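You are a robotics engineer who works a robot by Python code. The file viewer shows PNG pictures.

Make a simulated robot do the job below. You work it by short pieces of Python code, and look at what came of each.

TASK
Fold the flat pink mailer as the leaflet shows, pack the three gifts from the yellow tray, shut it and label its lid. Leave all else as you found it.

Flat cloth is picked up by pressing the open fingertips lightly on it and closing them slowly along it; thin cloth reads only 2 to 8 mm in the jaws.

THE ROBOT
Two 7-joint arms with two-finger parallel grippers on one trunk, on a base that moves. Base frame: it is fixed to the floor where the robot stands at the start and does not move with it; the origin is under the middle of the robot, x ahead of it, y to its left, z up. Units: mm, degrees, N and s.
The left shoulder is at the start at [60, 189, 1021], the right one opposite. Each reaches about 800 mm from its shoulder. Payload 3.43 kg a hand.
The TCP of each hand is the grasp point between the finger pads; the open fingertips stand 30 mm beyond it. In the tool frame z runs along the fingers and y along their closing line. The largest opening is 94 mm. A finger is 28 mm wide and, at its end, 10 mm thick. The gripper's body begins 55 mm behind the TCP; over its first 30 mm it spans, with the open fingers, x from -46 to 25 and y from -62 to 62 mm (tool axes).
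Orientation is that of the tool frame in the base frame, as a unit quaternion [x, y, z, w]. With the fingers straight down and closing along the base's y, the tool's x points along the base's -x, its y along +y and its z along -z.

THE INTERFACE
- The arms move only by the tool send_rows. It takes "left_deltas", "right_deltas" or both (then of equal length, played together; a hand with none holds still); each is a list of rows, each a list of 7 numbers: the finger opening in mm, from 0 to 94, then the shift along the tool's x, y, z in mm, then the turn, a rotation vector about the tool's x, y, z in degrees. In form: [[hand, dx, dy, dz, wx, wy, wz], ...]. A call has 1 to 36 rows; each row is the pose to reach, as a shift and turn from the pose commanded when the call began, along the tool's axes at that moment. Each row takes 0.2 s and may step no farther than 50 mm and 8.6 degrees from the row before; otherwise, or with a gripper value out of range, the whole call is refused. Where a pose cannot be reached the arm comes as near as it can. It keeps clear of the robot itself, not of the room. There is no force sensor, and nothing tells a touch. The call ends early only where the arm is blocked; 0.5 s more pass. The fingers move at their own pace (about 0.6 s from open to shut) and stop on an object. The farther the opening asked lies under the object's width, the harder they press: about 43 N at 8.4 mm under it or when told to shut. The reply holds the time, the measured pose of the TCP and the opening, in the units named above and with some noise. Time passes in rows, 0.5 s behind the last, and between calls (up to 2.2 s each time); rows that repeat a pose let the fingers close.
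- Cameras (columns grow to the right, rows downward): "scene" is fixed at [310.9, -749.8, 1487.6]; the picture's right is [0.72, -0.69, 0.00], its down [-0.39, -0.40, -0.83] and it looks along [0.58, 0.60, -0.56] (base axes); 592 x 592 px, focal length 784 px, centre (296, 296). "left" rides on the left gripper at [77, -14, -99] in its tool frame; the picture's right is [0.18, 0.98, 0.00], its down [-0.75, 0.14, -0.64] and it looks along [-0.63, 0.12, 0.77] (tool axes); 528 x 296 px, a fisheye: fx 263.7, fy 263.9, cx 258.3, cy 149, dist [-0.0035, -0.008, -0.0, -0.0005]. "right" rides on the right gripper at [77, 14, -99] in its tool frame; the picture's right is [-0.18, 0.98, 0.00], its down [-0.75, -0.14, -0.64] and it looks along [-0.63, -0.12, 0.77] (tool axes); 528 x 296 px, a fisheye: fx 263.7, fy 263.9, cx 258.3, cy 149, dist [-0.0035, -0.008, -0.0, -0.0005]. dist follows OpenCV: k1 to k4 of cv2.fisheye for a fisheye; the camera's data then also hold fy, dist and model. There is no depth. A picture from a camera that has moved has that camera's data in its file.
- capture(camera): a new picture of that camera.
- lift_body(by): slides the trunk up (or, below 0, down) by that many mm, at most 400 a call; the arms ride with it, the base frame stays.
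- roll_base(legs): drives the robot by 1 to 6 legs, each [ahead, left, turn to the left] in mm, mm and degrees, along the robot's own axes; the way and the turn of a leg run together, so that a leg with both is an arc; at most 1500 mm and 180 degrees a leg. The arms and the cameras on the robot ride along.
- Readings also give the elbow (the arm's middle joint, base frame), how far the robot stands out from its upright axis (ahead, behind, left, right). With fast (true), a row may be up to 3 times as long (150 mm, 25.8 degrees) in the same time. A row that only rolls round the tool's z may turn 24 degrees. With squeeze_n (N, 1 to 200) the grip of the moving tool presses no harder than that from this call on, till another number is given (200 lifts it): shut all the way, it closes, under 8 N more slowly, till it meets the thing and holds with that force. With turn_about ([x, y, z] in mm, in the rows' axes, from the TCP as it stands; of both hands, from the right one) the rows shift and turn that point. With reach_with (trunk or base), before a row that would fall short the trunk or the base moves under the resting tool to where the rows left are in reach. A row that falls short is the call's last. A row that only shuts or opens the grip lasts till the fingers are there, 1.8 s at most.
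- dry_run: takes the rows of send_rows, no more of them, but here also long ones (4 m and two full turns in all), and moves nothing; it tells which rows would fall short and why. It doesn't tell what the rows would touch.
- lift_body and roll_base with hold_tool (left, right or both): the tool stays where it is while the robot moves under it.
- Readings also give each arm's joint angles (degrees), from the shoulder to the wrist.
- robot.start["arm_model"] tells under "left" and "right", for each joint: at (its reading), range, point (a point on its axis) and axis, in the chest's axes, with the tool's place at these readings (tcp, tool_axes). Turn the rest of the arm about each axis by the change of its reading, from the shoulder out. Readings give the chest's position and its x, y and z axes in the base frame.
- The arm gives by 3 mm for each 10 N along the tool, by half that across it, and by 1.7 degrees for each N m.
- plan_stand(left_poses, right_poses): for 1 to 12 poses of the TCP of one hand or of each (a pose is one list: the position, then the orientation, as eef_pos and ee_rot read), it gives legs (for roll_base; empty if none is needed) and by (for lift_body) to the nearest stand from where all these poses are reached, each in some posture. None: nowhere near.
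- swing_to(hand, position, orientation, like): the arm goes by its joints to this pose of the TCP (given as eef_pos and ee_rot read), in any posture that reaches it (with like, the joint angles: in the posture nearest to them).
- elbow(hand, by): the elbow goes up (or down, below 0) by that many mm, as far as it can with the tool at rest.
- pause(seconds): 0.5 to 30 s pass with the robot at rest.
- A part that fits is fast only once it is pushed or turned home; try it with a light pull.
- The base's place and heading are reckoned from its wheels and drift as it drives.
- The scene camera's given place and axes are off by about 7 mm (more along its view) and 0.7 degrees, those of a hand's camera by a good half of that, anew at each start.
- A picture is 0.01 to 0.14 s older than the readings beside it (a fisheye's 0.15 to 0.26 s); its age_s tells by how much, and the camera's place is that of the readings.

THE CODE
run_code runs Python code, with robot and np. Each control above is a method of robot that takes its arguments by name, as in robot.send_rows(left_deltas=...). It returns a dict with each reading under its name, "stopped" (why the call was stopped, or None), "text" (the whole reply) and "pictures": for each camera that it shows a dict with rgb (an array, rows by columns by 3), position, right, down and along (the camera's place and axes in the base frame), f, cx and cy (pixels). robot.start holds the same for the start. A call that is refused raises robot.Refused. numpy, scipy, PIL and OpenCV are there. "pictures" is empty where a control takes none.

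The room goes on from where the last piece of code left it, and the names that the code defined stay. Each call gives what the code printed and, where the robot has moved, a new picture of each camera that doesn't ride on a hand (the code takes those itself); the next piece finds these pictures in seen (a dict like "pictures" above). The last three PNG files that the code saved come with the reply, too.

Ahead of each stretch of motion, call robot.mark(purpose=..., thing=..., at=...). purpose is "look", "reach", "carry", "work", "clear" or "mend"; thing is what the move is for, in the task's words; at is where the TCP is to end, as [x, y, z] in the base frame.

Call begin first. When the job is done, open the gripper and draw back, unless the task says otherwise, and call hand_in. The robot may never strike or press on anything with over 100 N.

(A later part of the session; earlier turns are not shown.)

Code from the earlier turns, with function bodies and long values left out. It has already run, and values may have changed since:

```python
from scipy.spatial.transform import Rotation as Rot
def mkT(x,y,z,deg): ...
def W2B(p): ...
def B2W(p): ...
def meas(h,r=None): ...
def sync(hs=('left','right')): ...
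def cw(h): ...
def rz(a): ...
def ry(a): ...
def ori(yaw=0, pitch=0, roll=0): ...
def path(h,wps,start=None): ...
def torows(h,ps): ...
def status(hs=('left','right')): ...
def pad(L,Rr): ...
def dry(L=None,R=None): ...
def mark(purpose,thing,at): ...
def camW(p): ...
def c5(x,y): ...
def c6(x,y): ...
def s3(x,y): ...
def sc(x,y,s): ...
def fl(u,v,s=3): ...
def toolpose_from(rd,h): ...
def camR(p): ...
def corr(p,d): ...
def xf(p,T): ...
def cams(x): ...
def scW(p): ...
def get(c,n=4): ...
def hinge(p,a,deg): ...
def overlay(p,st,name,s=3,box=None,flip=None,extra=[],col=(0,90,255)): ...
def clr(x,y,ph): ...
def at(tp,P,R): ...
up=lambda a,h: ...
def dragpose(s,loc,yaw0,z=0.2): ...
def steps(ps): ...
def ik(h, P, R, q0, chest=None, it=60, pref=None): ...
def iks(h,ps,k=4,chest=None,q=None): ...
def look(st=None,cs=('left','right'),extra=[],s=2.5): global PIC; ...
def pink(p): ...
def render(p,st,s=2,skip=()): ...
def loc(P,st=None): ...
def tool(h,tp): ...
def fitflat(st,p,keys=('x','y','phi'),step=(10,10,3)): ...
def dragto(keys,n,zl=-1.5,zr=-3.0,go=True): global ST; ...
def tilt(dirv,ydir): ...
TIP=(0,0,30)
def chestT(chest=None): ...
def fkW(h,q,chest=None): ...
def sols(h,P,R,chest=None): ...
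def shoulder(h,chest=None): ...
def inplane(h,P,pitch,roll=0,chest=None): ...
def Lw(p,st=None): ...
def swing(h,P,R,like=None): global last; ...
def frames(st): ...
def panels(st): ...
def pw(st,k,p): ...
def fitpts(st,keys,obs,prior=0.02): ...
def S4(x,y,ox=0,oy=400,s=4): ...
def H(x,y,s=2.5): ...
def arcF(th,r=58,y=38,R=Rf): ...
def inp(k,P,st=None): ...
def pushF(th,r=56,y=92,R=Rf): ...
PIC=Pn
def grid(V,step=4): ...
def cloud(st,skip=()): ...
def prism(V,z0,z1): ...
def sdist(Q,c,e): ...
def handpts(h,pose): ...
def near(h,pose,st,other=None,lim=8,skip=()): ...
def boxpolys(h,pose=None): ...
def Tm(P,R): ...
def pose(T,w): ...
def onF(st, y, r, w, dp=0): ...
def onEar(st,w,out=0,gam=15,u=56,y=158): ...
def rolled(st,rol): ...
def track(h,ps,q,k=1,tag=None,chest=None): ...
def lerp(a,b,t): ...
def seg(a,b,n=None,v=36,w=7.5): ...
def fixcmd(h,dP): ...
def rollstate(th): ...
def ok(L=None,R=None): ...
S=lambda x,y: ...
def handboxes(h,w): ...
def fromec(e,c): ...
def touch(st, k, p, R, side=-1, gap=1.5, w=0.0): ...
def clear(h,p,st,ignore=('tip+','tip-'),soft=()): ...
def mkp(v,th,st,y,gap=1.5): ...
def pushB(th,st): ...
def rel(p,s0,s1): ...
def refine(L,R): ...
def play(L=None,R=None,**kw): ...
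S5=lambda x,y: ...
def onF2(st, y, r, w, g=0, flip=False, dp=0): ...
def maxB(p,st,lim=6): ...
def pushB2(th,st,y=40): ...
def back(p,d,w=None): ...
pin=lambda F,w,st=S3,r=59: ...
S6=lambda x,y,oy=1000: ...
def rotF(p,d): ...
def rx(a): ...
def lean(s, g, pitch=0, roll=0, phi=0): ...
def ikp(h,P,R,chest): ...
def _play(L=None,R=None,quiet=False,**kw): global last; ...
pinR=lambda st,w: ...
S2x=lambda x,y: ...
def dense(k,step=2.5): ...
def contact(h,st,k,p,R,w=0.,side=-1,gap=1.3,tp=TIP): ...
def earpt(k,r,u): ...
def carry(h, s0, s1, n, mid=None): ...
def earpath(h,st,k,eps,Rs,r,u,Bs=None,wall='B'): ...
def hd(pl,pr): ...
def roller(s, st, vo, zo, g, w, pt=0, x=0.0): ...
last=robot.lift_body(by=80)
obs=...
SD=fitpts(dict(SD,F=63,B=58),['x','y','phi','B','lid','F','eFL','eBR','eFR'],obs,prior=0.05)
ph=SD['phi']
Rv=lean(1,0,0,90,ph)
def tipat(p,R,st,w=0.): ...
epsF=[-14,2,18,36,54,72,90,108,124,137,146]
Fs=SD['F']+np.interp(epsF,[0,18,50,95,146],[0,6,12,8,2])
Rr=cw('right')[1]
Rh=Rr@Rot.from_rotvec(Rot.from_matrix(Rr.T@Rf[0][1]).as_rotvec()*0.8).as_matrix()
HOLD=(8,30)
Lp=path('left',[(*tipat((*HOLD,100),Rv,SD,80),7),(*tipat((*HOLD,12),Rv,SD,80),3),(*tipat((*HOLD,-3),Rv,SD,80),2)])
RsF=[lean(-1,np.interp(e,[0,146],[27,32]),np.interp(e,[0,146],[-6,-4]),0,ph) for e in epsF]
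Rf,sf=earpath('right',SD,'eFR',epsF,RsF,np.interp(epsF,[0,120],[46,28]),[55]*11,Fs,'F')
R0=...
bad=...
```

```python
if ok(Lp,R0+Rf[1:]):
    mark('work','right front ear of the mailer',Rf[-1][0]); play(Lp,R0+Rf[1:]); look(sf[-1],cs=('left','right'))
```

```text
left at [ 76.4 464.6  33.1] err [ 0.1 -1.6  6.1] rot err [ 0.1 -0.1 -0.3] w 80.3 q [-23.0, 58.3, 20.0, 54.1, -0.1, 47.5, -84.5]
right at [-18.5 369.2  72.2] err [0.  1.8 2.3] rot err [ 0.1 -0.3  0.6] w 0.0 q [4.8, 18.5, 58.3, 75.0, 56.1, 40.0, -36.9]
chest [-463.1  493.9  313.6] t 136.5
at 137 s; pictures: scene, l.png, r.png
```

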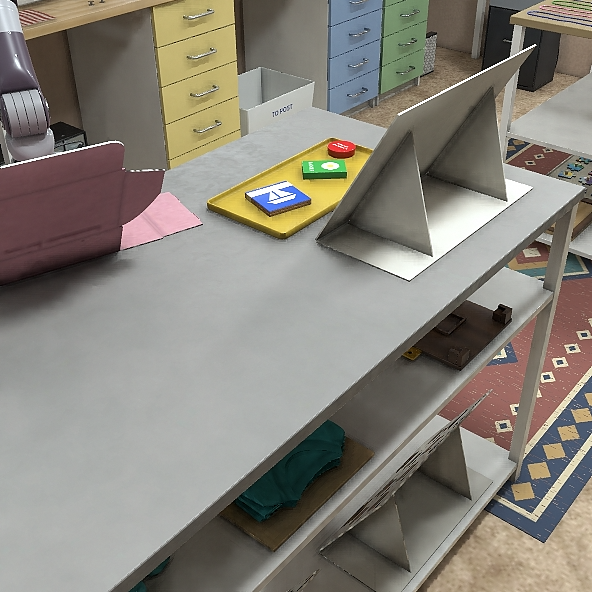

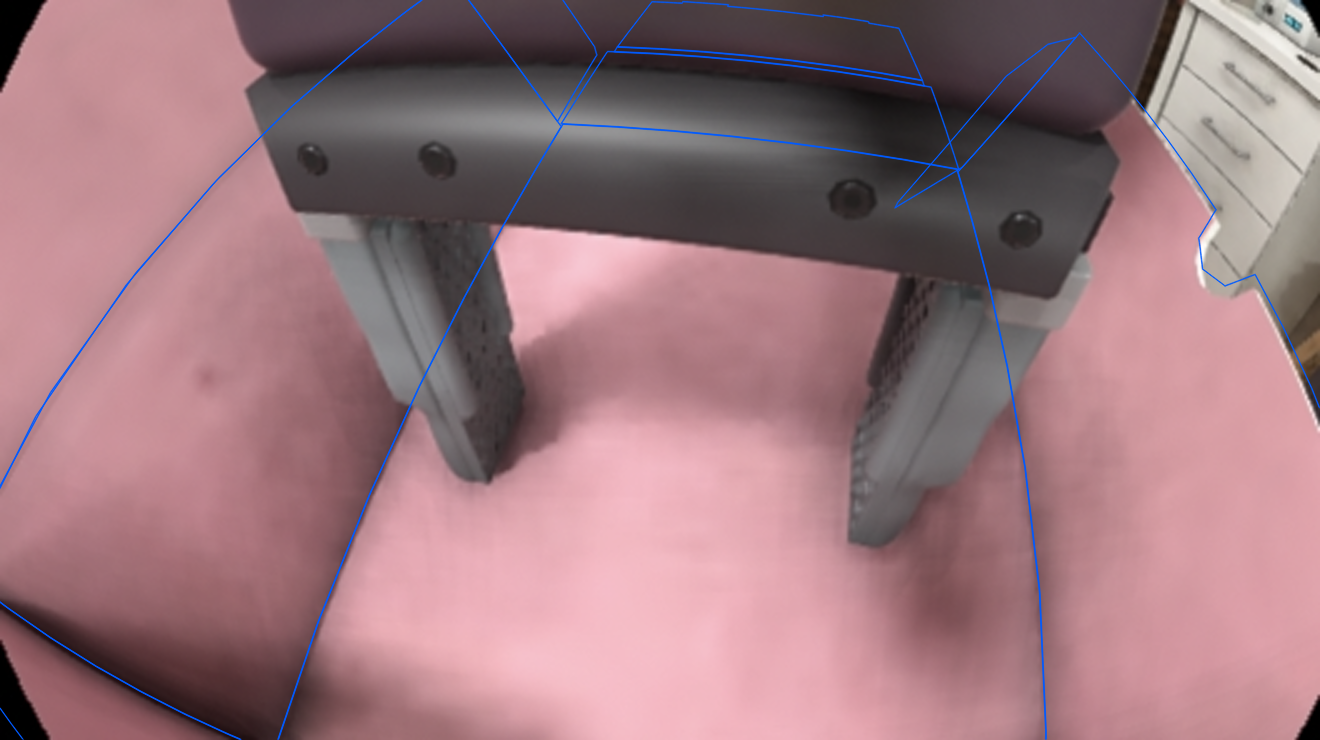

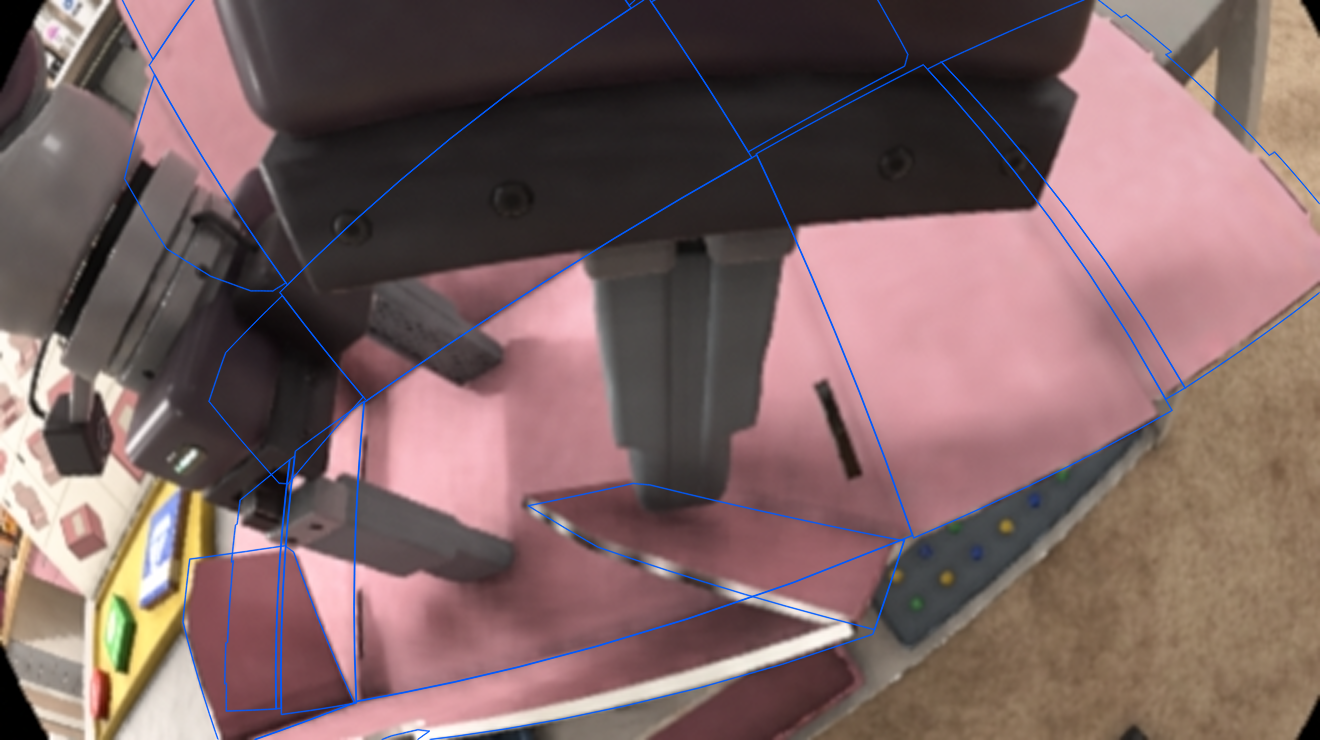

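```python
obs=[('scene','tuck',(374,94),(121.5,142)),('scene','dL',(278,175),(164,170)),('scene','iL',(73,275.5),(202,224)),('scene','iL',(-73,275.5),(168.5,192.5)),
('left','F',(-153.7,11),H(1253,290)),('left','F',(-153.7,-11),H(1218,220)),
('right','F',(-153.7,-116.2),H(854,632)),('right','eFR',(-135,-191.5),H(526,500)),('right','oR',(-79.5,-194.5),H(1156,415)),('right','base',(-28,-112.3),H(821,382)),('right','base',(-55,-112.3),H(854,477)),('right','eFL',(-135,191.5),H(191,560)),('right','base',(-28,112.3),H(361,590))]
SE=fitpts(dict(SD,eFR=146),['x','y','phi','B','F','eFL','eFR'],obs,prior=0.05); ph=SE['phi']; SE['eBR']=-2
s=dict(SE,eFR=72,F=64); res=[]
for g in(40,46,52):
  for pt in(2,8,14):
    for ro in(-60,-30,0):
        p=contact('right',dict(s,eBR=-10),'eBR',earpt('eBR',42,60),lean(-1,g,pt,ro,ph)); q,e=ik('right',p[0],p[1],np.array([18,45,25,80,65,45,-60.+ro]),it=25)
        res.append((round(clear('right',p,s,ignore=('tip+','tip-','fin+','fin-'))),g,pt,ro,loc(p[0]+p[1]@TIP,s).round().tolist(),round(q[3]),round(q[5]),round(e)))
for r in sorted(res,reverse=True)[:14]: print(r)
```

```text
{'x': 60.8, 'y': 442.9, 'phi': -18.9, 'z': 1.8, 'F': 66.0, 'rol': 0, 'pit': 0, 'B': 60.7, 'lid': -1.9, 'oL': 0, 'oR': 0, 'eBR': -2.8, 'dR': 0, 'eBL': 84.2, 'eFL': 86.0, 'eFR': 144.9} res [0.6 3.2 2.1 1.7 3.4 1.5 0.7 2.8 2.5 1.9 4.5 1.2 1.3]
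(10, 40, 2, 0, [136.0, -170.0, 18.0], 70, 55, 4)
(9, 52, 2, 0, [135.0, -170.0, 18.0], 77, 55, 30)
(9, 46, 2, 0, [136.0, -170.0, 18.0], 74, 55, 16)
(7, 40, 8, 0, [140.0, -169.0, 16.0], 54, 51, 0)
(6, 52, 8, 0, [139.0, -169.0, 16.0], 77, 55, 13)
(6, 46, 8, 0, [139.0, -169.0, 16.0], 61, 55, 0)
(5, 52, 2, -60, [133.0, -170.0, 19.0], 77, 55, 30)
(5, 46, 2, -60, [135.0, -170.0, 18.0], 74, 55, 16)
(5, 40, 2, -60, [137.0, -170.0, 17.0], 70, 55, 5)
(4, 40, 8, -60, [140.0, -169.0, 15.0], 54, 51, 0)
(4, 40, 2, -30, [141.0, -169.0, 15.0], 69, 55, 6)
(3, 52, 14, 0, [144.0, -168.0, 14.0], 64, 55, 0)
(3, 52, 8, -60, [136.0, -170.0, 18.0], 78, 55, 13)
(3, 52, 2, -30, [138.0, -169.0, 17.0], 76, 55, 31)
at 137 s; pictures: none, as the robot has not moved
```

```python
res=[]
for r,u in((48,62),(52,66),(44,68)):
 for g in(38,44):
  for pt in(6,10):
    for ro in(-75,0,20):
        p=contact('right',dict(s,eBR=-9),'eBR',earpt('eBR',r,u),lean(-1,g,pt,ro,ph)); q,e=ik('right',p[0],p[1],np.array([18,45,25,80,65,45,-60.+ro]),it=25)
        res.append((round(clear('right',p,s,ignore=('tip+','tip-','fin+','fin-'))),r,u,g,pt,ro,loc(p[0]+p[1]@TIP,s).round().tolist(),round(q[3]),round(q[5]),round(e),near('right',p,s,lim=20,skip=('eBR',))))
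for r in sorted(res,reverse=True)[:12]: print(r)
```

```text
(22, 52, 66, 38, 6, -75, [131.0, -178.0, 32.0], 57, 52, 0, '')
(21, 52, 66, 44, 6, 0, [135.0, -178.0, 30.0], 75, 55, 1, '')
(21, 52, 66, 44, 6, -75, [130.0, -178.0, 33.0], 72, 55, 0, '')
(21, 52, 66, 38, 10, -75, [132.0, -178.0, 31.0], 62, 47, 0, '')
(20, 52, 66, 44, 10, 20, [136.0, -177.0, 29.0], 58, 53, 0, 'tip-/table:20')
(20, 52, 66, 44, 10, 0, [136.0, -177.0, 29.0], 58, 53, 0, 'tip-/table:20')
(20, 52, 66, 44, 10, -75, [132.0, -178.0, 32.0], 60, 52, 0, '')
(20, 52, 66, 44, 6, 20, [135.0, -178.0, 30.0], 75, 55, 1, 'tip-/table:20')
(20, 52, 66, 38, 10, 20, [137.0, -177.0, 29.0], 60, 48, 0, '')
(19, 52, 66, 38, 6, 20, [135.0, -177.0, 30.0], 55, 53, 0, 'body/dR:19')
(17, 52, 66, 38, 10, 0, [136.0, -177.0, 29.0], 60, 47, 0, 'body/dR:17 tip-/table:20')
(16, 48, 62, 44, 6, 0, [135.0, -173.0, 25.0], 70, 55, 0, 'tip-/table:16')
at 137 s; pictures: none, as the robot has not moved
```

```python
e1=[125,102,82,66]
Ra,sa=earpath('right',SE,'eFR',e1,[lean(-1,33,-2,0,ph),lean(-1,34,0,0,ph),lean(-1,35,2,0,ph),lean(-1,36,4,0,ph)],[32,38,44,50],[55]*4,[66]*4,'F')
s0=dict(SE,eFR=72,F=65)
epsB=[-10,2,16,32,48,64,80,96,111,125,137,146]; Bs=SE['B']+np.interp(epsB,[0,16,48,96,146],[0,7,12,9,4])
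RsB=[lean(-1,np.interp(e,[0,146],[41,32]),np.interp(e,[0,146],[10,6]),0,ph) for e in epsB]
Rb,sb=earpath('right',s0,'eBR',epsB,RsB,np.interp(epsB,[0,120],[50,26]),np.interp(epsB,[0,60],[65,55]),Bs)
Rm=path('right',[(*tipat((15,-192,56),lean(-1,39,7,0,ph),s0),2),(*tipat((90,-213,48),RsB[0],s0),2),(*tipat((128,-208,40),RsB[0],s0),1),(*Rb[0],1)],Ra[-1])
Lh=cw('left')
bad=[near('right',p,t,Lh,lim=6,skip=('eFR',)) for p,t in zip(Ra,sa)]+[near('right',p,s0,Lh,lim=6) for p in Rm]+[near('right',p,t,Lh,lim=6,skip=('eBR',))+near('left',Lh,t,lim=6,skip=('base',)).replace('tip+/table:-4 tip-/table:-4','') for p,t in zip(Rb,sb)]; print(bad)
R1=Ra+Rm+Rb[1:]; print([loc(p[0]+p[1]@TIP,SE).round().tolist() for p in R1]); iks('right',R1,3); print(ok(None,R1))
```

```text
['', '', '', '', '', '', '', '', '', '', '', '', '', '', '', '', '', '', '', '', '', '']
[[-44.0, -96.0, 53.0], [-43.0, -116.0, 59.0], [-48.0, -135.0, 64.0], [-58.0, -152.0, 66.0], [-22.0, -172.0, 61.0], [15.0, -192.0, 56.0], [53.0, -202.0, 52.0], [90.0, -213.0, 48.0], [128.0, -208.0, 40.0], [138.0, -175.0, 26.0], [123.0, -182.0, 34.0], [100.0, -182.0, 44.0], [79.0, -177.0, 48.0], [61.0, -167.0, 50.0], [50.0, -154.0, 51.0], [41.0, -138.0, 51.0], [37.0, -120.0, 50.0], [38.0, -107.0, 48.0], [41.0, -95.0, 46.0], [46.0, -85.0, 45.0], [52.0, -78.0, 43.0]]
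right 2 [-35. 315.  88.] [ 15.  30.  29. 105.  73.  37. -64.] 0.0
right 5 [  3. 240.  79.] [ 25.  41.  22.  97.  69.  43. -67.] 0.0
right 8 [103. 188.  62.] [ 26.  55.  23.  61.  58.  52. -47.] 0.0
right 11 [ 86. 222.  66.] [ 23.  47.  31.  66.  61.  48. -50.] 0.0
right 14 [ 48. 265.  74.] [ 19.  40.  28.  85.  68.  40. -58.] 0.0
right 17 [ 53. 315.  73.] [ 11.  41.  25.  89.  70.  35. -54.] 0.0
right 20 [ 76. 338.  69.] [  6.  44.  24.  83.  63.  34. -43.] 0.0
True
at 137 s; pictures: scene
```

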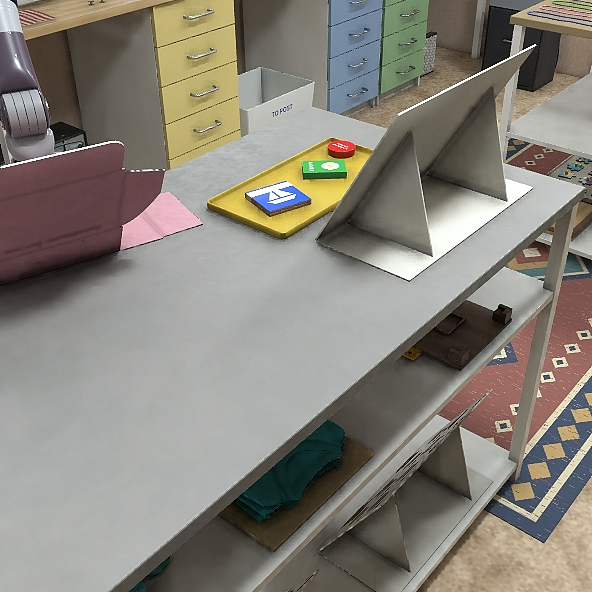

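```python
Rm=path('right',[(*tipat((15,-192,56),lean(-1,39,7,0,ph),s0),2),(*tipat((90,-213,48),RsB[0],s0),2),(*tipat((130,-208,40),RsB[0],s0),1),(*Rb[0],2)],Ra[-1])
R1=Ra+Rm+Rb[1:]
mark('work','right back ear of the mailer',R1[-1][0]); play(None,R1); look(sb[-1],cs=('left','right'))
```

```text
left at [ 76.4 464.4  33.1] err [ 0.1 -1.8  6.1] rot err [ 0.2 -0.  -0.4] w 80.2 q [-23.0, 58.2, 20.1, 54.2, -0.1, 47.4, -84.6]
right at [ 77.9 338.4  69. ] err [1.4 0.3 0.4] rot err [ 0.3 -0.1  0.1] w 0.0 q [6.5, 31.1, 50.9, 60.8, 55.4, 37.7, -32.9]
chest [-462.9  493.8  313.6] t 141.4
at 141 s; pictures: scene, l.png, r.png
```

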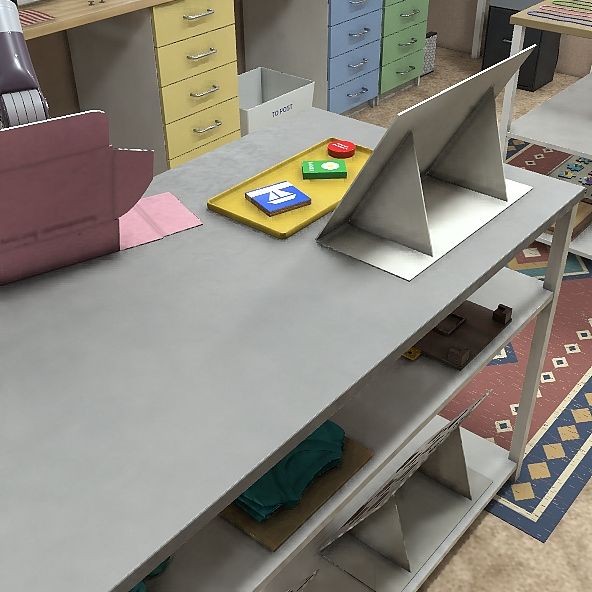

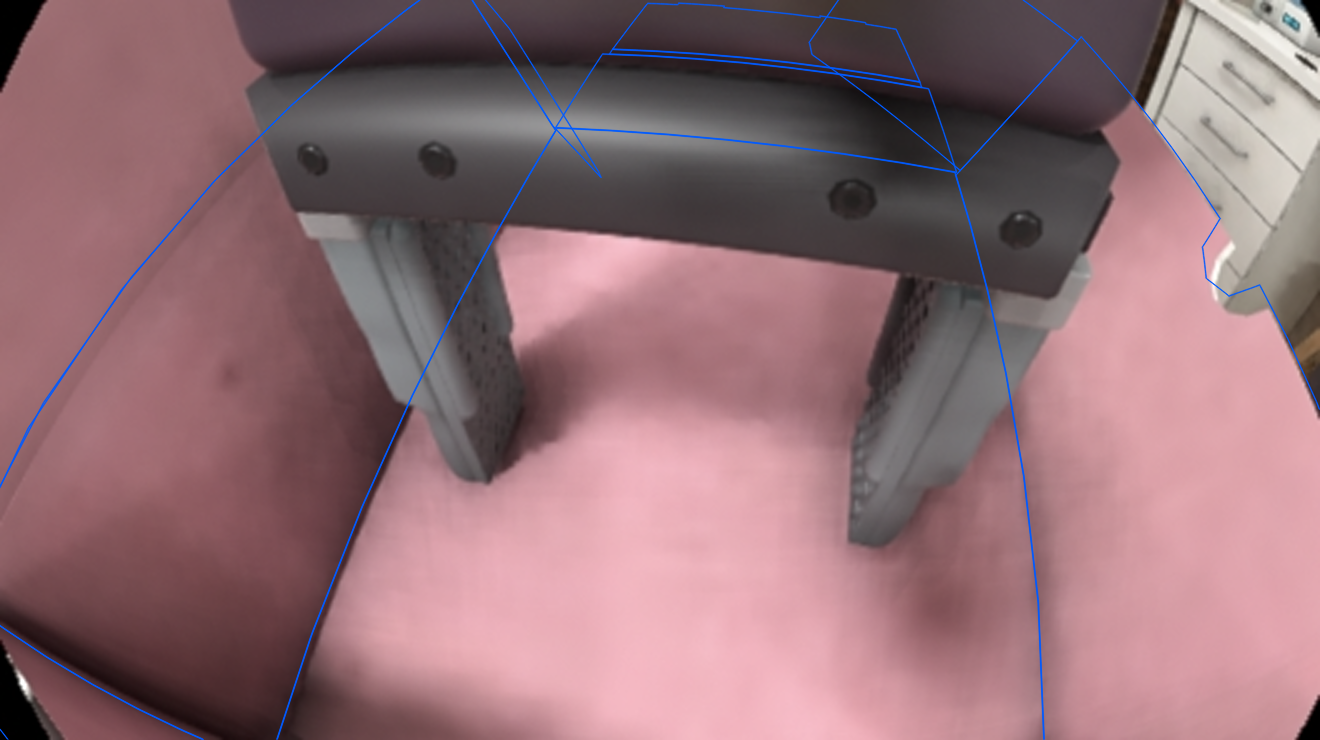

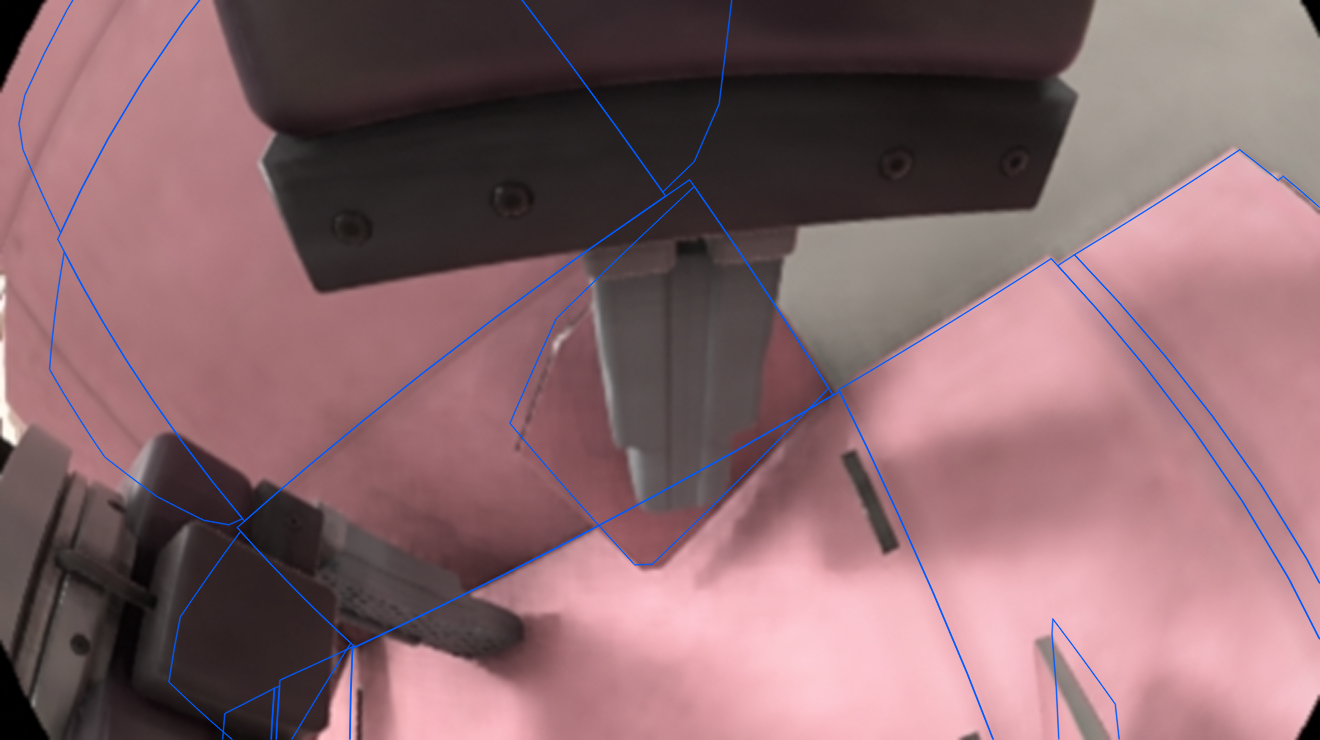

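```python
obs=[('scene','tuck',(374,94),(105,112.5)),('scene','dL',(278,175),(153.5,150.5)),('scene','iL',(73,275.5),(202,224)),('scene','iL',(-73,275.5),(168.5,192.5)),
('left','F',(-153.7,11),H(1264,308)),('left','F',(-153.7,-11),H(1233,243)),
('right','eBR',(135,-191.5),H(517,450)),('right','eBR',(83,-190),H(648,570)),('right','oR',(79.5,-194.5),H(1047,257)),('right','iR',(73,-275.5),H(1234,148)),('right','base',(55,-112.3),H(849,452)),('right','base',(28,-112.3),H(891,551)),('right','eFR',(-135,-191.5),H(1043,637))]
SF=fitpts(dict(SE,B=70,eBR=147,eFR=75,F=63),['x','y','phi','B','F','eBR','eFR'],obs,prior=0.05); ph=SF['phi']
e1=[128,104,84,66]
Ra,sa=earpath('right',SF,'eBR',e1,[lean(-1,34,6,0,ph),lean(-1,37,6,0,ph),lean(-1,40,6,0,ph),lean(-1,43,6,0,ph)],[28,32,36,40],[55]*4,[70,70,69,68])
s0=dict(SF,eBR=74,B=66)
def wing(st,n,al,phi_): return dict(st,**{'o'+n:al,'s'+n:phi_/2,'i'+n:phi_/2})
Rw=lean(-1,48,6,0,ph)
als=[0,9,19,30,41,52,63,74,84,90,91,92,92]; phs=[0,0,1,3,5,8,11,14,18,26,40,54,66]
ins=np.interp(als,[0,30,52],[20,29,36]); xs=np.interp(als,[0,40],[-16,0])
sw=[wing(s0,'R',a,f) for a,f in zip(als,phs)]
Rc=[contact('right',s,'iR',(x,-(275.5-i)),Rw) for s,i,x in zip(sw,ins,xs)]
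tl=lambda p:loc(p[0]+p[1]@TIP,SF)
t0=tl(Rc[0]); Rm=path('right',[(*tipat((5,-262,42),Rw,s0),3),(*tipat((-16,-304,8),Rw,s0),2),(*tipat(t0+[0,-10,-8],Rw,s0),2)],Ra[-1])
Lh=cw('left')
bad=[near('right',p,t,Lh,lim=6,skip=('eBR',)) for p,t in zip(Ra,sa)]+[near('right',p,s0,Lh,lim=6) for p in Rm]+[near('right',p,t,Lh,lim=8,skip=('iR',))+near('left',Lh,t,lim=8,skip=('base',)).replace('tip+/table:-4 tip-/table:-4','') for p,t in zip(Rc,sw)]; print(bad)
R1=Ra+Rm+Rc; print([tl(p).round().tolist() for p in R1]); iks('right',R1,3); print(ok(None,R1))
```

```text
{'x': 60.7, 'y': 442.6, 'phi': -18.5, 'z': 1.8, 'F': 68.8, 'rol': 0, 'pit': 0, 'B': 72.0, 'lid': -1.9, 'oL': 0, 'oR': 0, 'eBR': 149.4, 'dR': 0, 'eBL': 84.2, 'eFL': 86.0, 'eFR': 76.6} res [ 1.1  3.1  1.7  1.  16.2 18.4  1.6  0.5  0.5  0.6  4.   3.8 12.7]
['', '', '', '', '', '', '', '', '', '', '', '', '', '', '', '', '', '', '', '', '', '', '', '']
[[40.0, -93.0, 46.0], [37.0, -113.0, 51.0], [42.0, -133.0, 55.0], [53.0, -152.0, 55.0], [37.0, -189.0, 51.0], [21.0, -225.0, 46.0], [5.0, -262.0, 42.0], [-6.0, -283.0, 25.0], [-16.0, -304.0, 8.0], [-16.0, -285.0, -20.0], [-16.0, -266.0, -49.0], [-16.0, -256.0, -41.0], [-12.0, -257.0, -13.0], [-8.0, -252.0, 18.0], [-4.0, -240.0, 50.0], [-0.0, -220.0, 76.0], [-0.0, -198.0, 95.0], [0.0, -176.0, 110.0], [0.0, -151.0, 119.0], [0.0, -125.0, 123.0], [-0.0, -105.0, 121.0], [0.0, -92.0, 115.0], [-0.0, -84.0, 109.0], [0.0, -79.0, 104.0]]
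right 2 [ 49. 286.  77.] [ 17.  40.  30.  82.  68.  44. -56.] 0.0
right 5 [ -1. 203.  67.] [ 33.  44.  28.  84.  63.  54. -66.] 0.0
right 8 [-61. 139.  28.] [ 45.  71. -11. 105.  58.  55. -78.] 0.7
right 11 [-46. 185. -21.] [ 39.  58.  29.  80.  66.  53. -79.] 0.0
right 14 [-29. 197.  70.] [ 36.  43.  27.  89.  63.  55. -71.] 0.0
right 17 [ -5. 256. 130.] [ 27.  35.  23.  99.  69.  53. -66.] 0.0
right 20 [ 17. 323. 141.] [ 16.  33.  21. 102.  77.  49. -64.] 0.0
right 23 [ 26. 348. 124.] [ 13.  36.  22. 101.  82.  47. -66.] 0.0
True
at 141 s; pictures: scene
```

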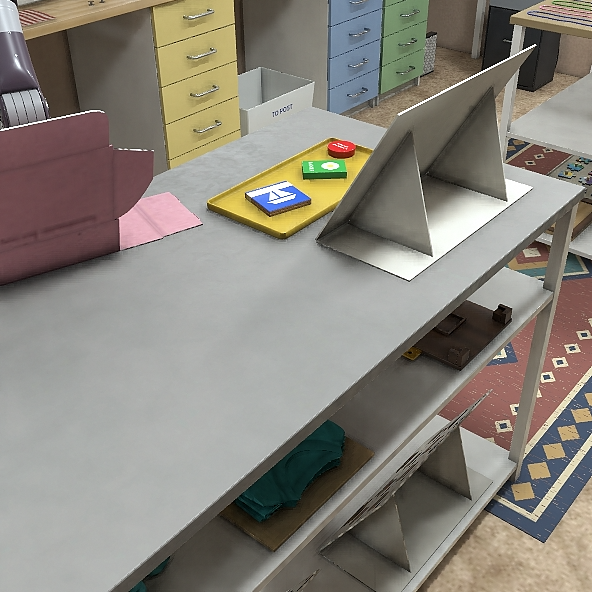

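```python
Rw=lean(-1,45,13,0,ph); s0['F']=63
sw=[wing(s0,'R',a,f) for a,f in zip(als,phs)]; ins=np.interp(als,[0,30,52],[17,27,36])
Rc=[contact('right',s,'iR',(x,-(275.5-i)),Rw) for s,i,x in zip(sw,ins,xs)]
t0=tl(Rc[0]); Rm=path('right',[(*tipat((5,-262,42),Rw,s0),3),(*tipat((-16,-300,8),Rw,s0),2),(*tipat(t0+[0,-9,-7],Rw,s0),2)],Ra[-1])
bad=[near('right',p,s0,Lh,lim=6) for p in Rm]+[near('right',p,t,Lh,lim=8,skip=('iR',)) for p,t in zip(Rc,sw)]; print(bad)
R1=Ra+Rm+Rc; print([tl(p).round().tolist() for p in R1]); iks('right',R1,3)
if not any(bad) and ok(None,R1):
    mark('work','right side wall of the mailer',R1[-1][0]); play(None,R1); look(sw[-1],cs=('left','right'))
```

```text
['', '', '', '', '', '', '', '', '', '', '', '', '', '', '', '', '', '', '', '']
[[40.0, -93.0, 46.0], [37.0, -113.0, 51.0], [42.0, -133.0, 55.0], [53.0, -152.0, 55.0], [37.0, -189.0, 51.0], [21.0, -225.0, 46.0], [5.0, -262.0, 42.0], [-5.0, -281.0, 25.0], [-16.0, -300.0, 8.0], [-16.0, -284.0, -20.0], [-16.0, -268.0, -48.0], [-16.0, -258.0, -41.0], [-12.0, -260.0, -13.0], [-8.0, -255.0, 18.0], [-4.0, -242.0, 50.0], [0.0, -222.0, 76.0], [-0.0, -198.0, 95.0], [-0.0, -177.0, 109.0], [0.0, -152.0, 119.0], [-0.0, -127.0, 123.0], [-0.0, -107.0, 122.0], [0.0, -93.0, 116.0], [0.0, -84.0, 110.0], [0.0, -79.0, 105.0]]
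right 2 [ 49. 286.  77.] [ 17.  40.  30.  82.  68.  44. -56.] 0.0
right 5 [ -3. 204.  68.] [ 32.  42.  29.  89.  71.  49. -73.] 0.0
right 8 [-63. 146.  29.] [ 45.  48.  29.  90.  68.  50. -85.] 0.0
right 11 [-49. 185. -21.] [ 40.  54.  33.  86.  78.  48. -92.] 0.0
right 14 [-33. 197.  71.] [ 36.  41.  26.  98.  75.  49. -83.] 0.0
right 17 [ -8. 257. 130.] [ 26.  32.  21. 108.  80.  47. -76.] 0.0
right 20 [ 14. 324. 143.] [ 15.  31.  19. 110.  90.  43. -75.] 0.0
right 23 [ 23. 350. 126.] [ 10.  33.  20. 109.  97.  42. -78.] 0.0
left at [ 76.5 464.3  33.1] err [ 0.2 -1.8  6.1] rot err [ 0.1 -0.1 -0.4] w 80.2 q [-23.0, 58.3, 21.5, 52.4, -0.1, 47.7, -84.7]
right at [ 22.2 351.6 126. ] err [-0.3  1.8  0.4] rot err [ 0.3 -0.4  0.3] w 0.0 q [10.4, 7.7, 66.8, 75.3, 83.0, 42.0, -59.8]
chest [-462.8  495.2  317.7] t 146.7
at 147 s; pictures: scene, l.png, r.png
```

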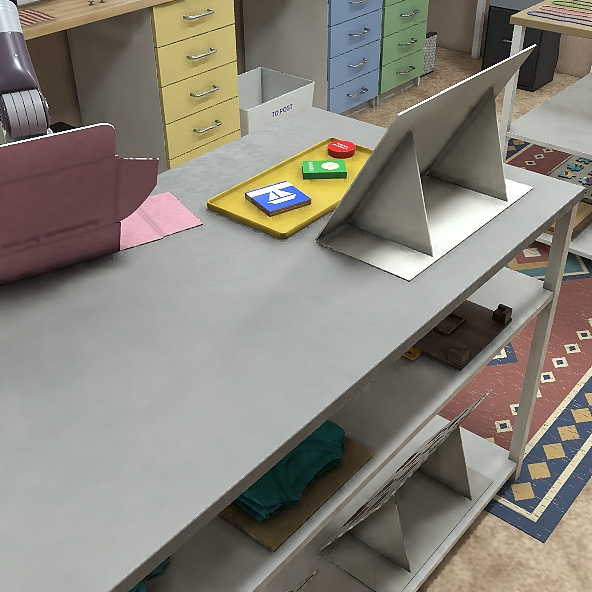

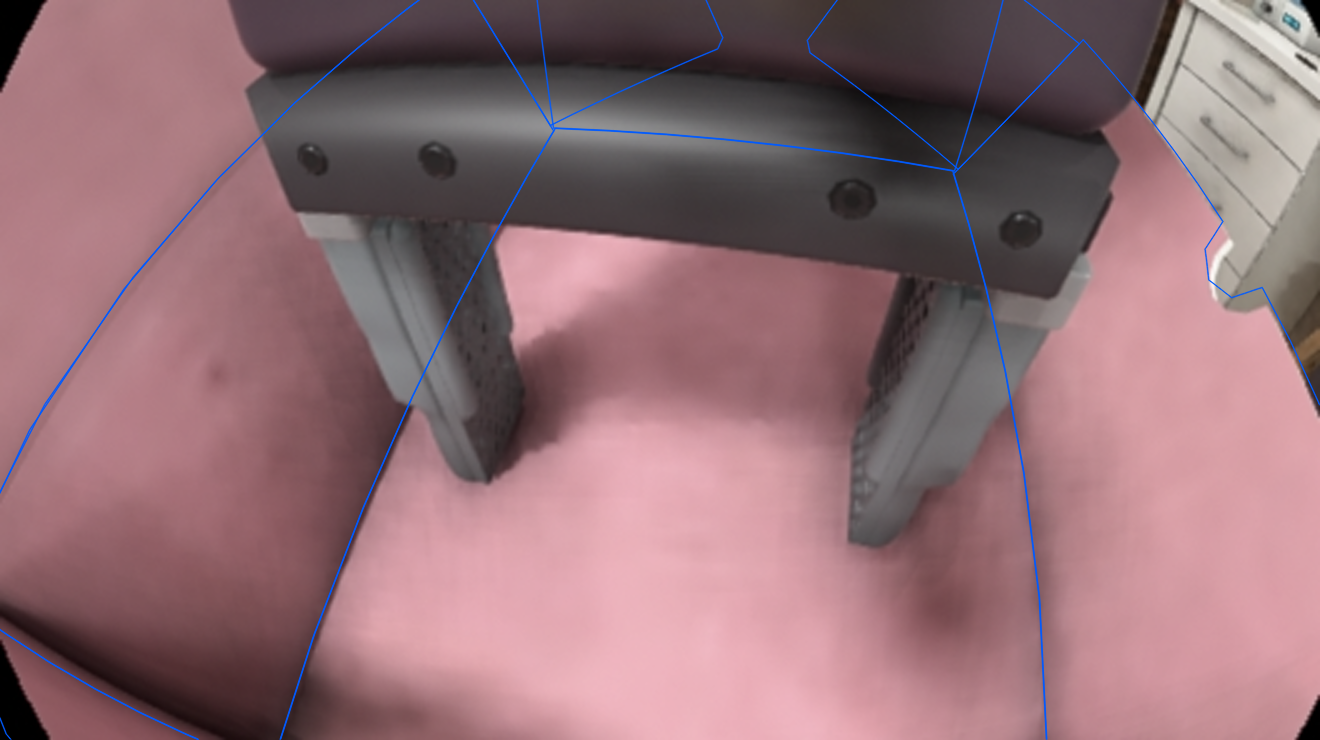

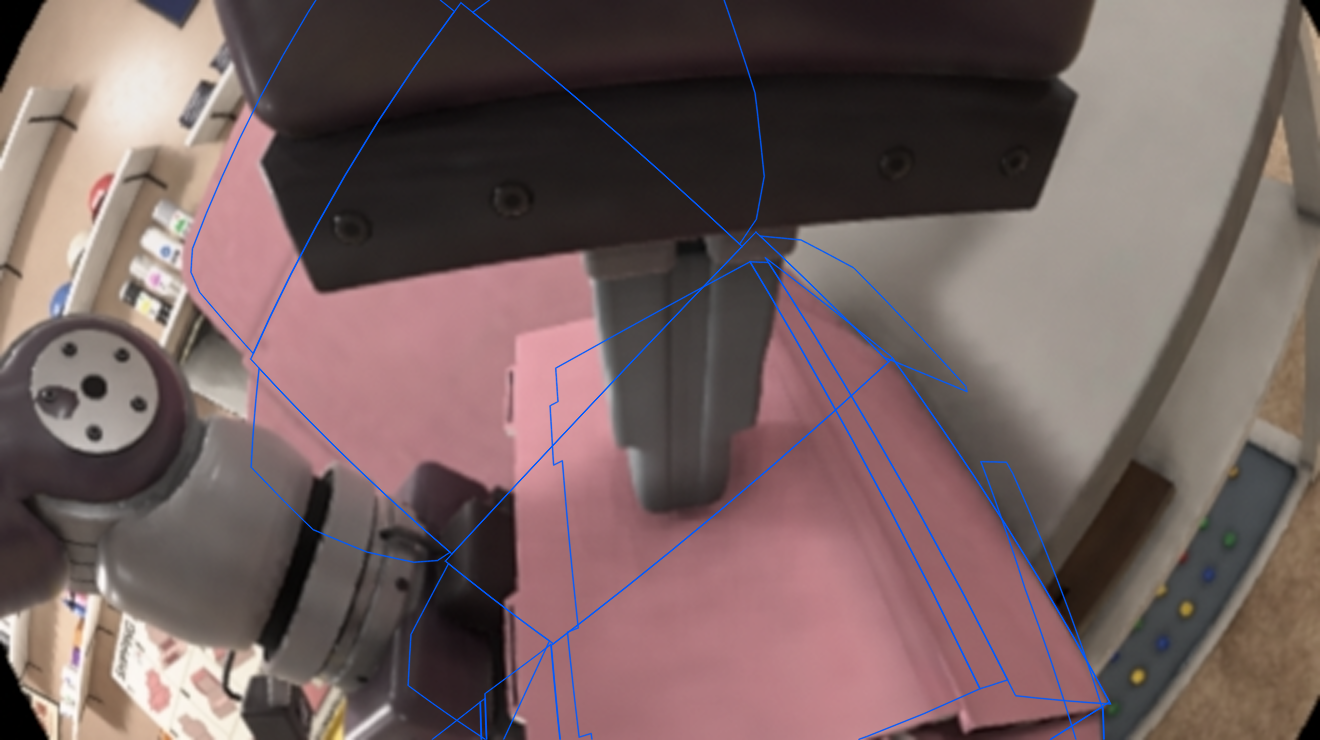

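```python
obs=[('scene','tuck',(374,94),(112,125)),('scene','dL',(278,175),(158.5,158.5)),('scene','iL',(73,275.5),(202,224)),('scene','iL',(-73,275.5),(168.5,192.5)),
('right','iR',(73,-275.5),H(516,337)),('right','iR',(55,-278.5),H(508,370)),('right','iR',(28,-278.5),H(508,433)),('right','iR',(-28,-278.5),H(505,600)),('right','oR',(-79.5,-194.5),H(964,730)),('right','oR',(-79.5,-118.5),H(1106,704))]
SG=fitpts(dict(sw[-1],oR=98,sR=20,iR=20),['x','y','phi','B','oR','sR','iR'],obs,prior=0.05)
look(SG,cs=('right',)); overlay(PIC['right'],None,'r2.png',s=4,box=(1100,600,2112,1184))
```

```text
{'x': 61.1, 'y': 442.0, 'phi': -18.8, 'z': 1.8, 'F': 63, 'rol': 0, 'pit': 0, 'B': 67.0, 'lid': -1.9, 'oL': 0, 'oR': 101.0, 'eBR': 74, 'dR': 0, 'eBL': 84.2, 'eFL': 86.0, 'eFR': 76.6, 'sR': -9.7, 'iR': 50.5} res [0.8 2.7 1.7 1.2 0.5 0.7 1.5 0.9 0.4 2. ]
at 147 s; pictures: r.png, r2.png
```

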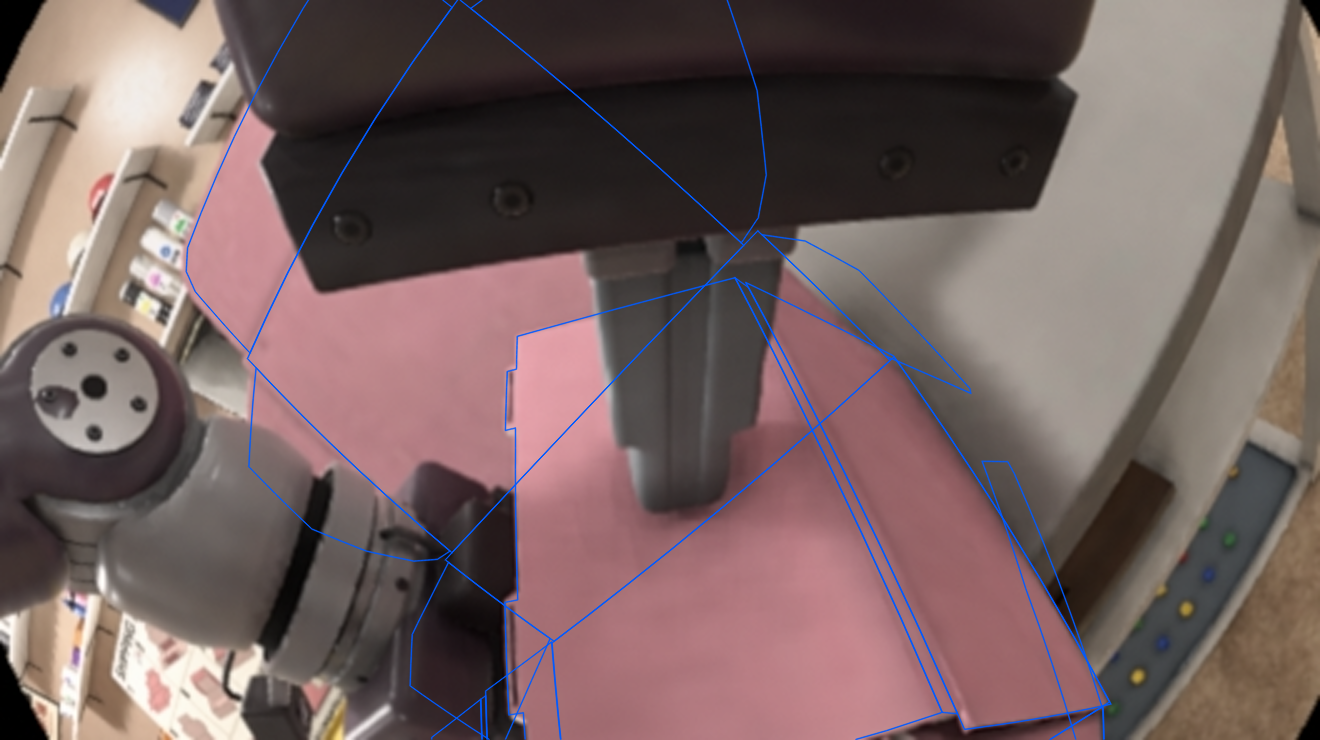

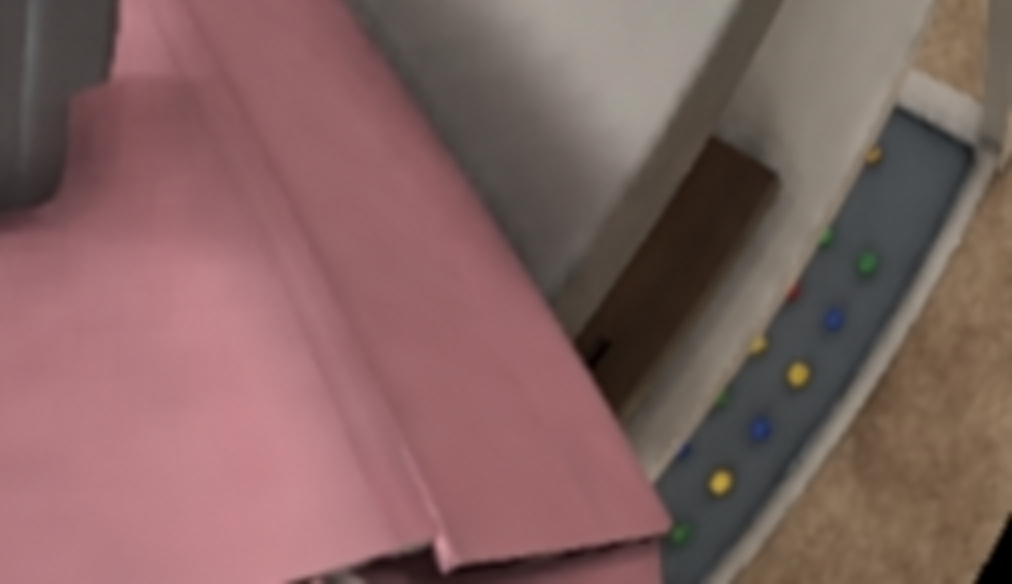

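```python
SH=dict(wing(SG,'R',62,22),F=63,B=64,eBR=76); ph=SH['phi']; Rv=lean(1,0,0,90,ph)
Rw2=lean(-1,46,11,0,ph)
stsR=[wing(SH,'R',a,f) for a,f in((92,36),(82,30),(72,25),(63,22))]
R1=[contact('right',s,'iR',(0,-240),Rw2,w=w,tp=(0,w/2+5,30)) for s,w in zip(stsR,(0,12,28,44))]
print([loc(p[0]+p[1]@np.array((0,p[2]/2+5,30)),SH).round().tolist() for p in R1],[loc(p[0]+p[1]@np.array((0,-p[2]/2-5,30)),SH).round().tolist() for p in R1])
L1=[cw('left')]*3+path('left',[(*tipat((8,30,12),Rv,SH,80),1),(*tipat((4,50,88),Rv,SH,84),2),(*tipat((0,98,104),Rv,SH,87),2),(*tipat((0,122,96),Rv,SH,87),2)])
L1_,R1_,n=pad(L1,R1)
print([near('left',pl,(stsR+[SH]*9)[i],pr,lim=6,skip=('base',)) for i,(pl,pr) in enumerate(zip(L1_,R1_))],[near('right',p,s,lim=6) for p,s in zip(R1,stsR)])
iks('left',L1,2); iks('right',R1,2); print(ok(L1,R1))
```

```text
[[0.0, -93.0, 117.0], [0.0, -119.0, 122.0], [0.0, -144.0, 120.0], [0.0, -165.0, 114.0]] [[0.0, -100.0, 110.0], [0.0, -134.0, 106.0], [-0.0, -170.0, 93.0], [0.0, -203.0, 75.0]]
['tip+/table:-4 tip-/table:-4', 'tip+/table:-4 tip-/table:-4', 'tip+/table:-4 tip-/table:-4', '', '', '', '', '', '', ''] ['tip+/iR:2 tip-/iR:3', 'tip+/iR:2', 'tip+/iR:1', 'tip+/iR:2']
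left 1 [ 76. 466.  27.] [-23.  57.  29.  45.   0.  49. -85.] 0.0
left 3 [ 78. 468.  42.] [-23.  54.  31.  43.   0.  51. -85.] 0.0
left 5 [ 81. 488. 118.] [-20.  46.  24.  55.   0.  55. -87.] 0.0
left 7 [ 93. 535. 134.] [-15.  45.  20.  60.   0.  55. -92.] 0.0
left 9 [100. 557. 126.] [-12.  45.  23.  57.   0.  55. -95.] 0.0
right 1 [  8. 304. 134.] [ 19.  26.  33.  99.  82.  46. -70.] 0.0
right 3 [-10. 250. 115.] [ 28.  35.  24. 103.  77.  48. -76.] 0.0
True
at 147 s; pictures: scene
```

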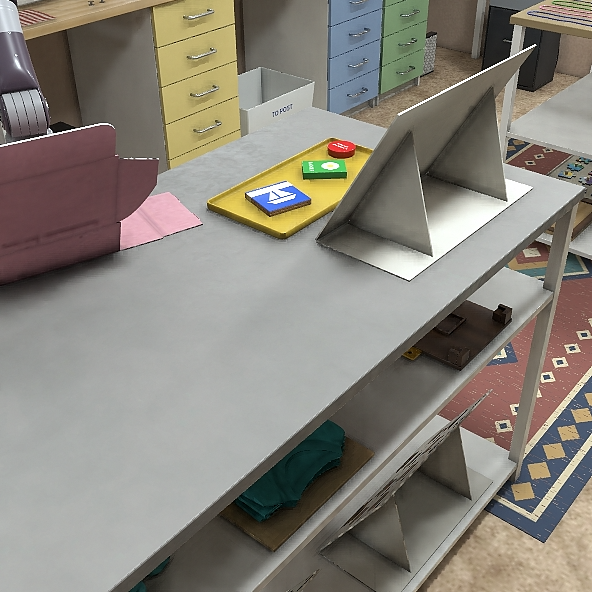

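```python
L1=[cw('left')]*3+path('left',[(*tipat((8,30,12),Rv,SH,80),1),(*tipat((2,62,72),Rv,SH,84),2),(*tipat((-2,92,95),Rv,SH,87),1),(*tipat((-1,121,94),Rv,SH,87),2)])
L1_,R1_,n=pad(L1,R1)
bad=[near('left',pl,SH,pr,lim=5,skip=('base',)) for pl,pr in zip(L1_[3:],R1_[3:])]; print(bad)
if not any(bad) and ok(L1,R1):
    mark('reach','left ears of the mailer',L1[-1][0]); play(L1,R1); look(SH,cs=('scene','left','right'))
```

```text
['', '', '', '', '', '']
left at [ 96.3 555.9 125.1] err [-2.9 -0.9  1.1] rot err [-0.  -0.1 -0.3] w 87.5 q [-12.5, 44.4, 21.4, 60.6, -0.1, 53.2, -94.8]
right at [-11.9 249.9 114.1] err [-1.6  0.1 -1. ] rot err [ 0.2 -0.2  0.3] w 44.2 q [28.0, 13.2, 63.8, 73.7, 68.7, 52.0, -62.3]
chest [-462.7  494.3  317.3] t 149.6
at 150 s; pictures: scene, s.png, l.png, r.png
```

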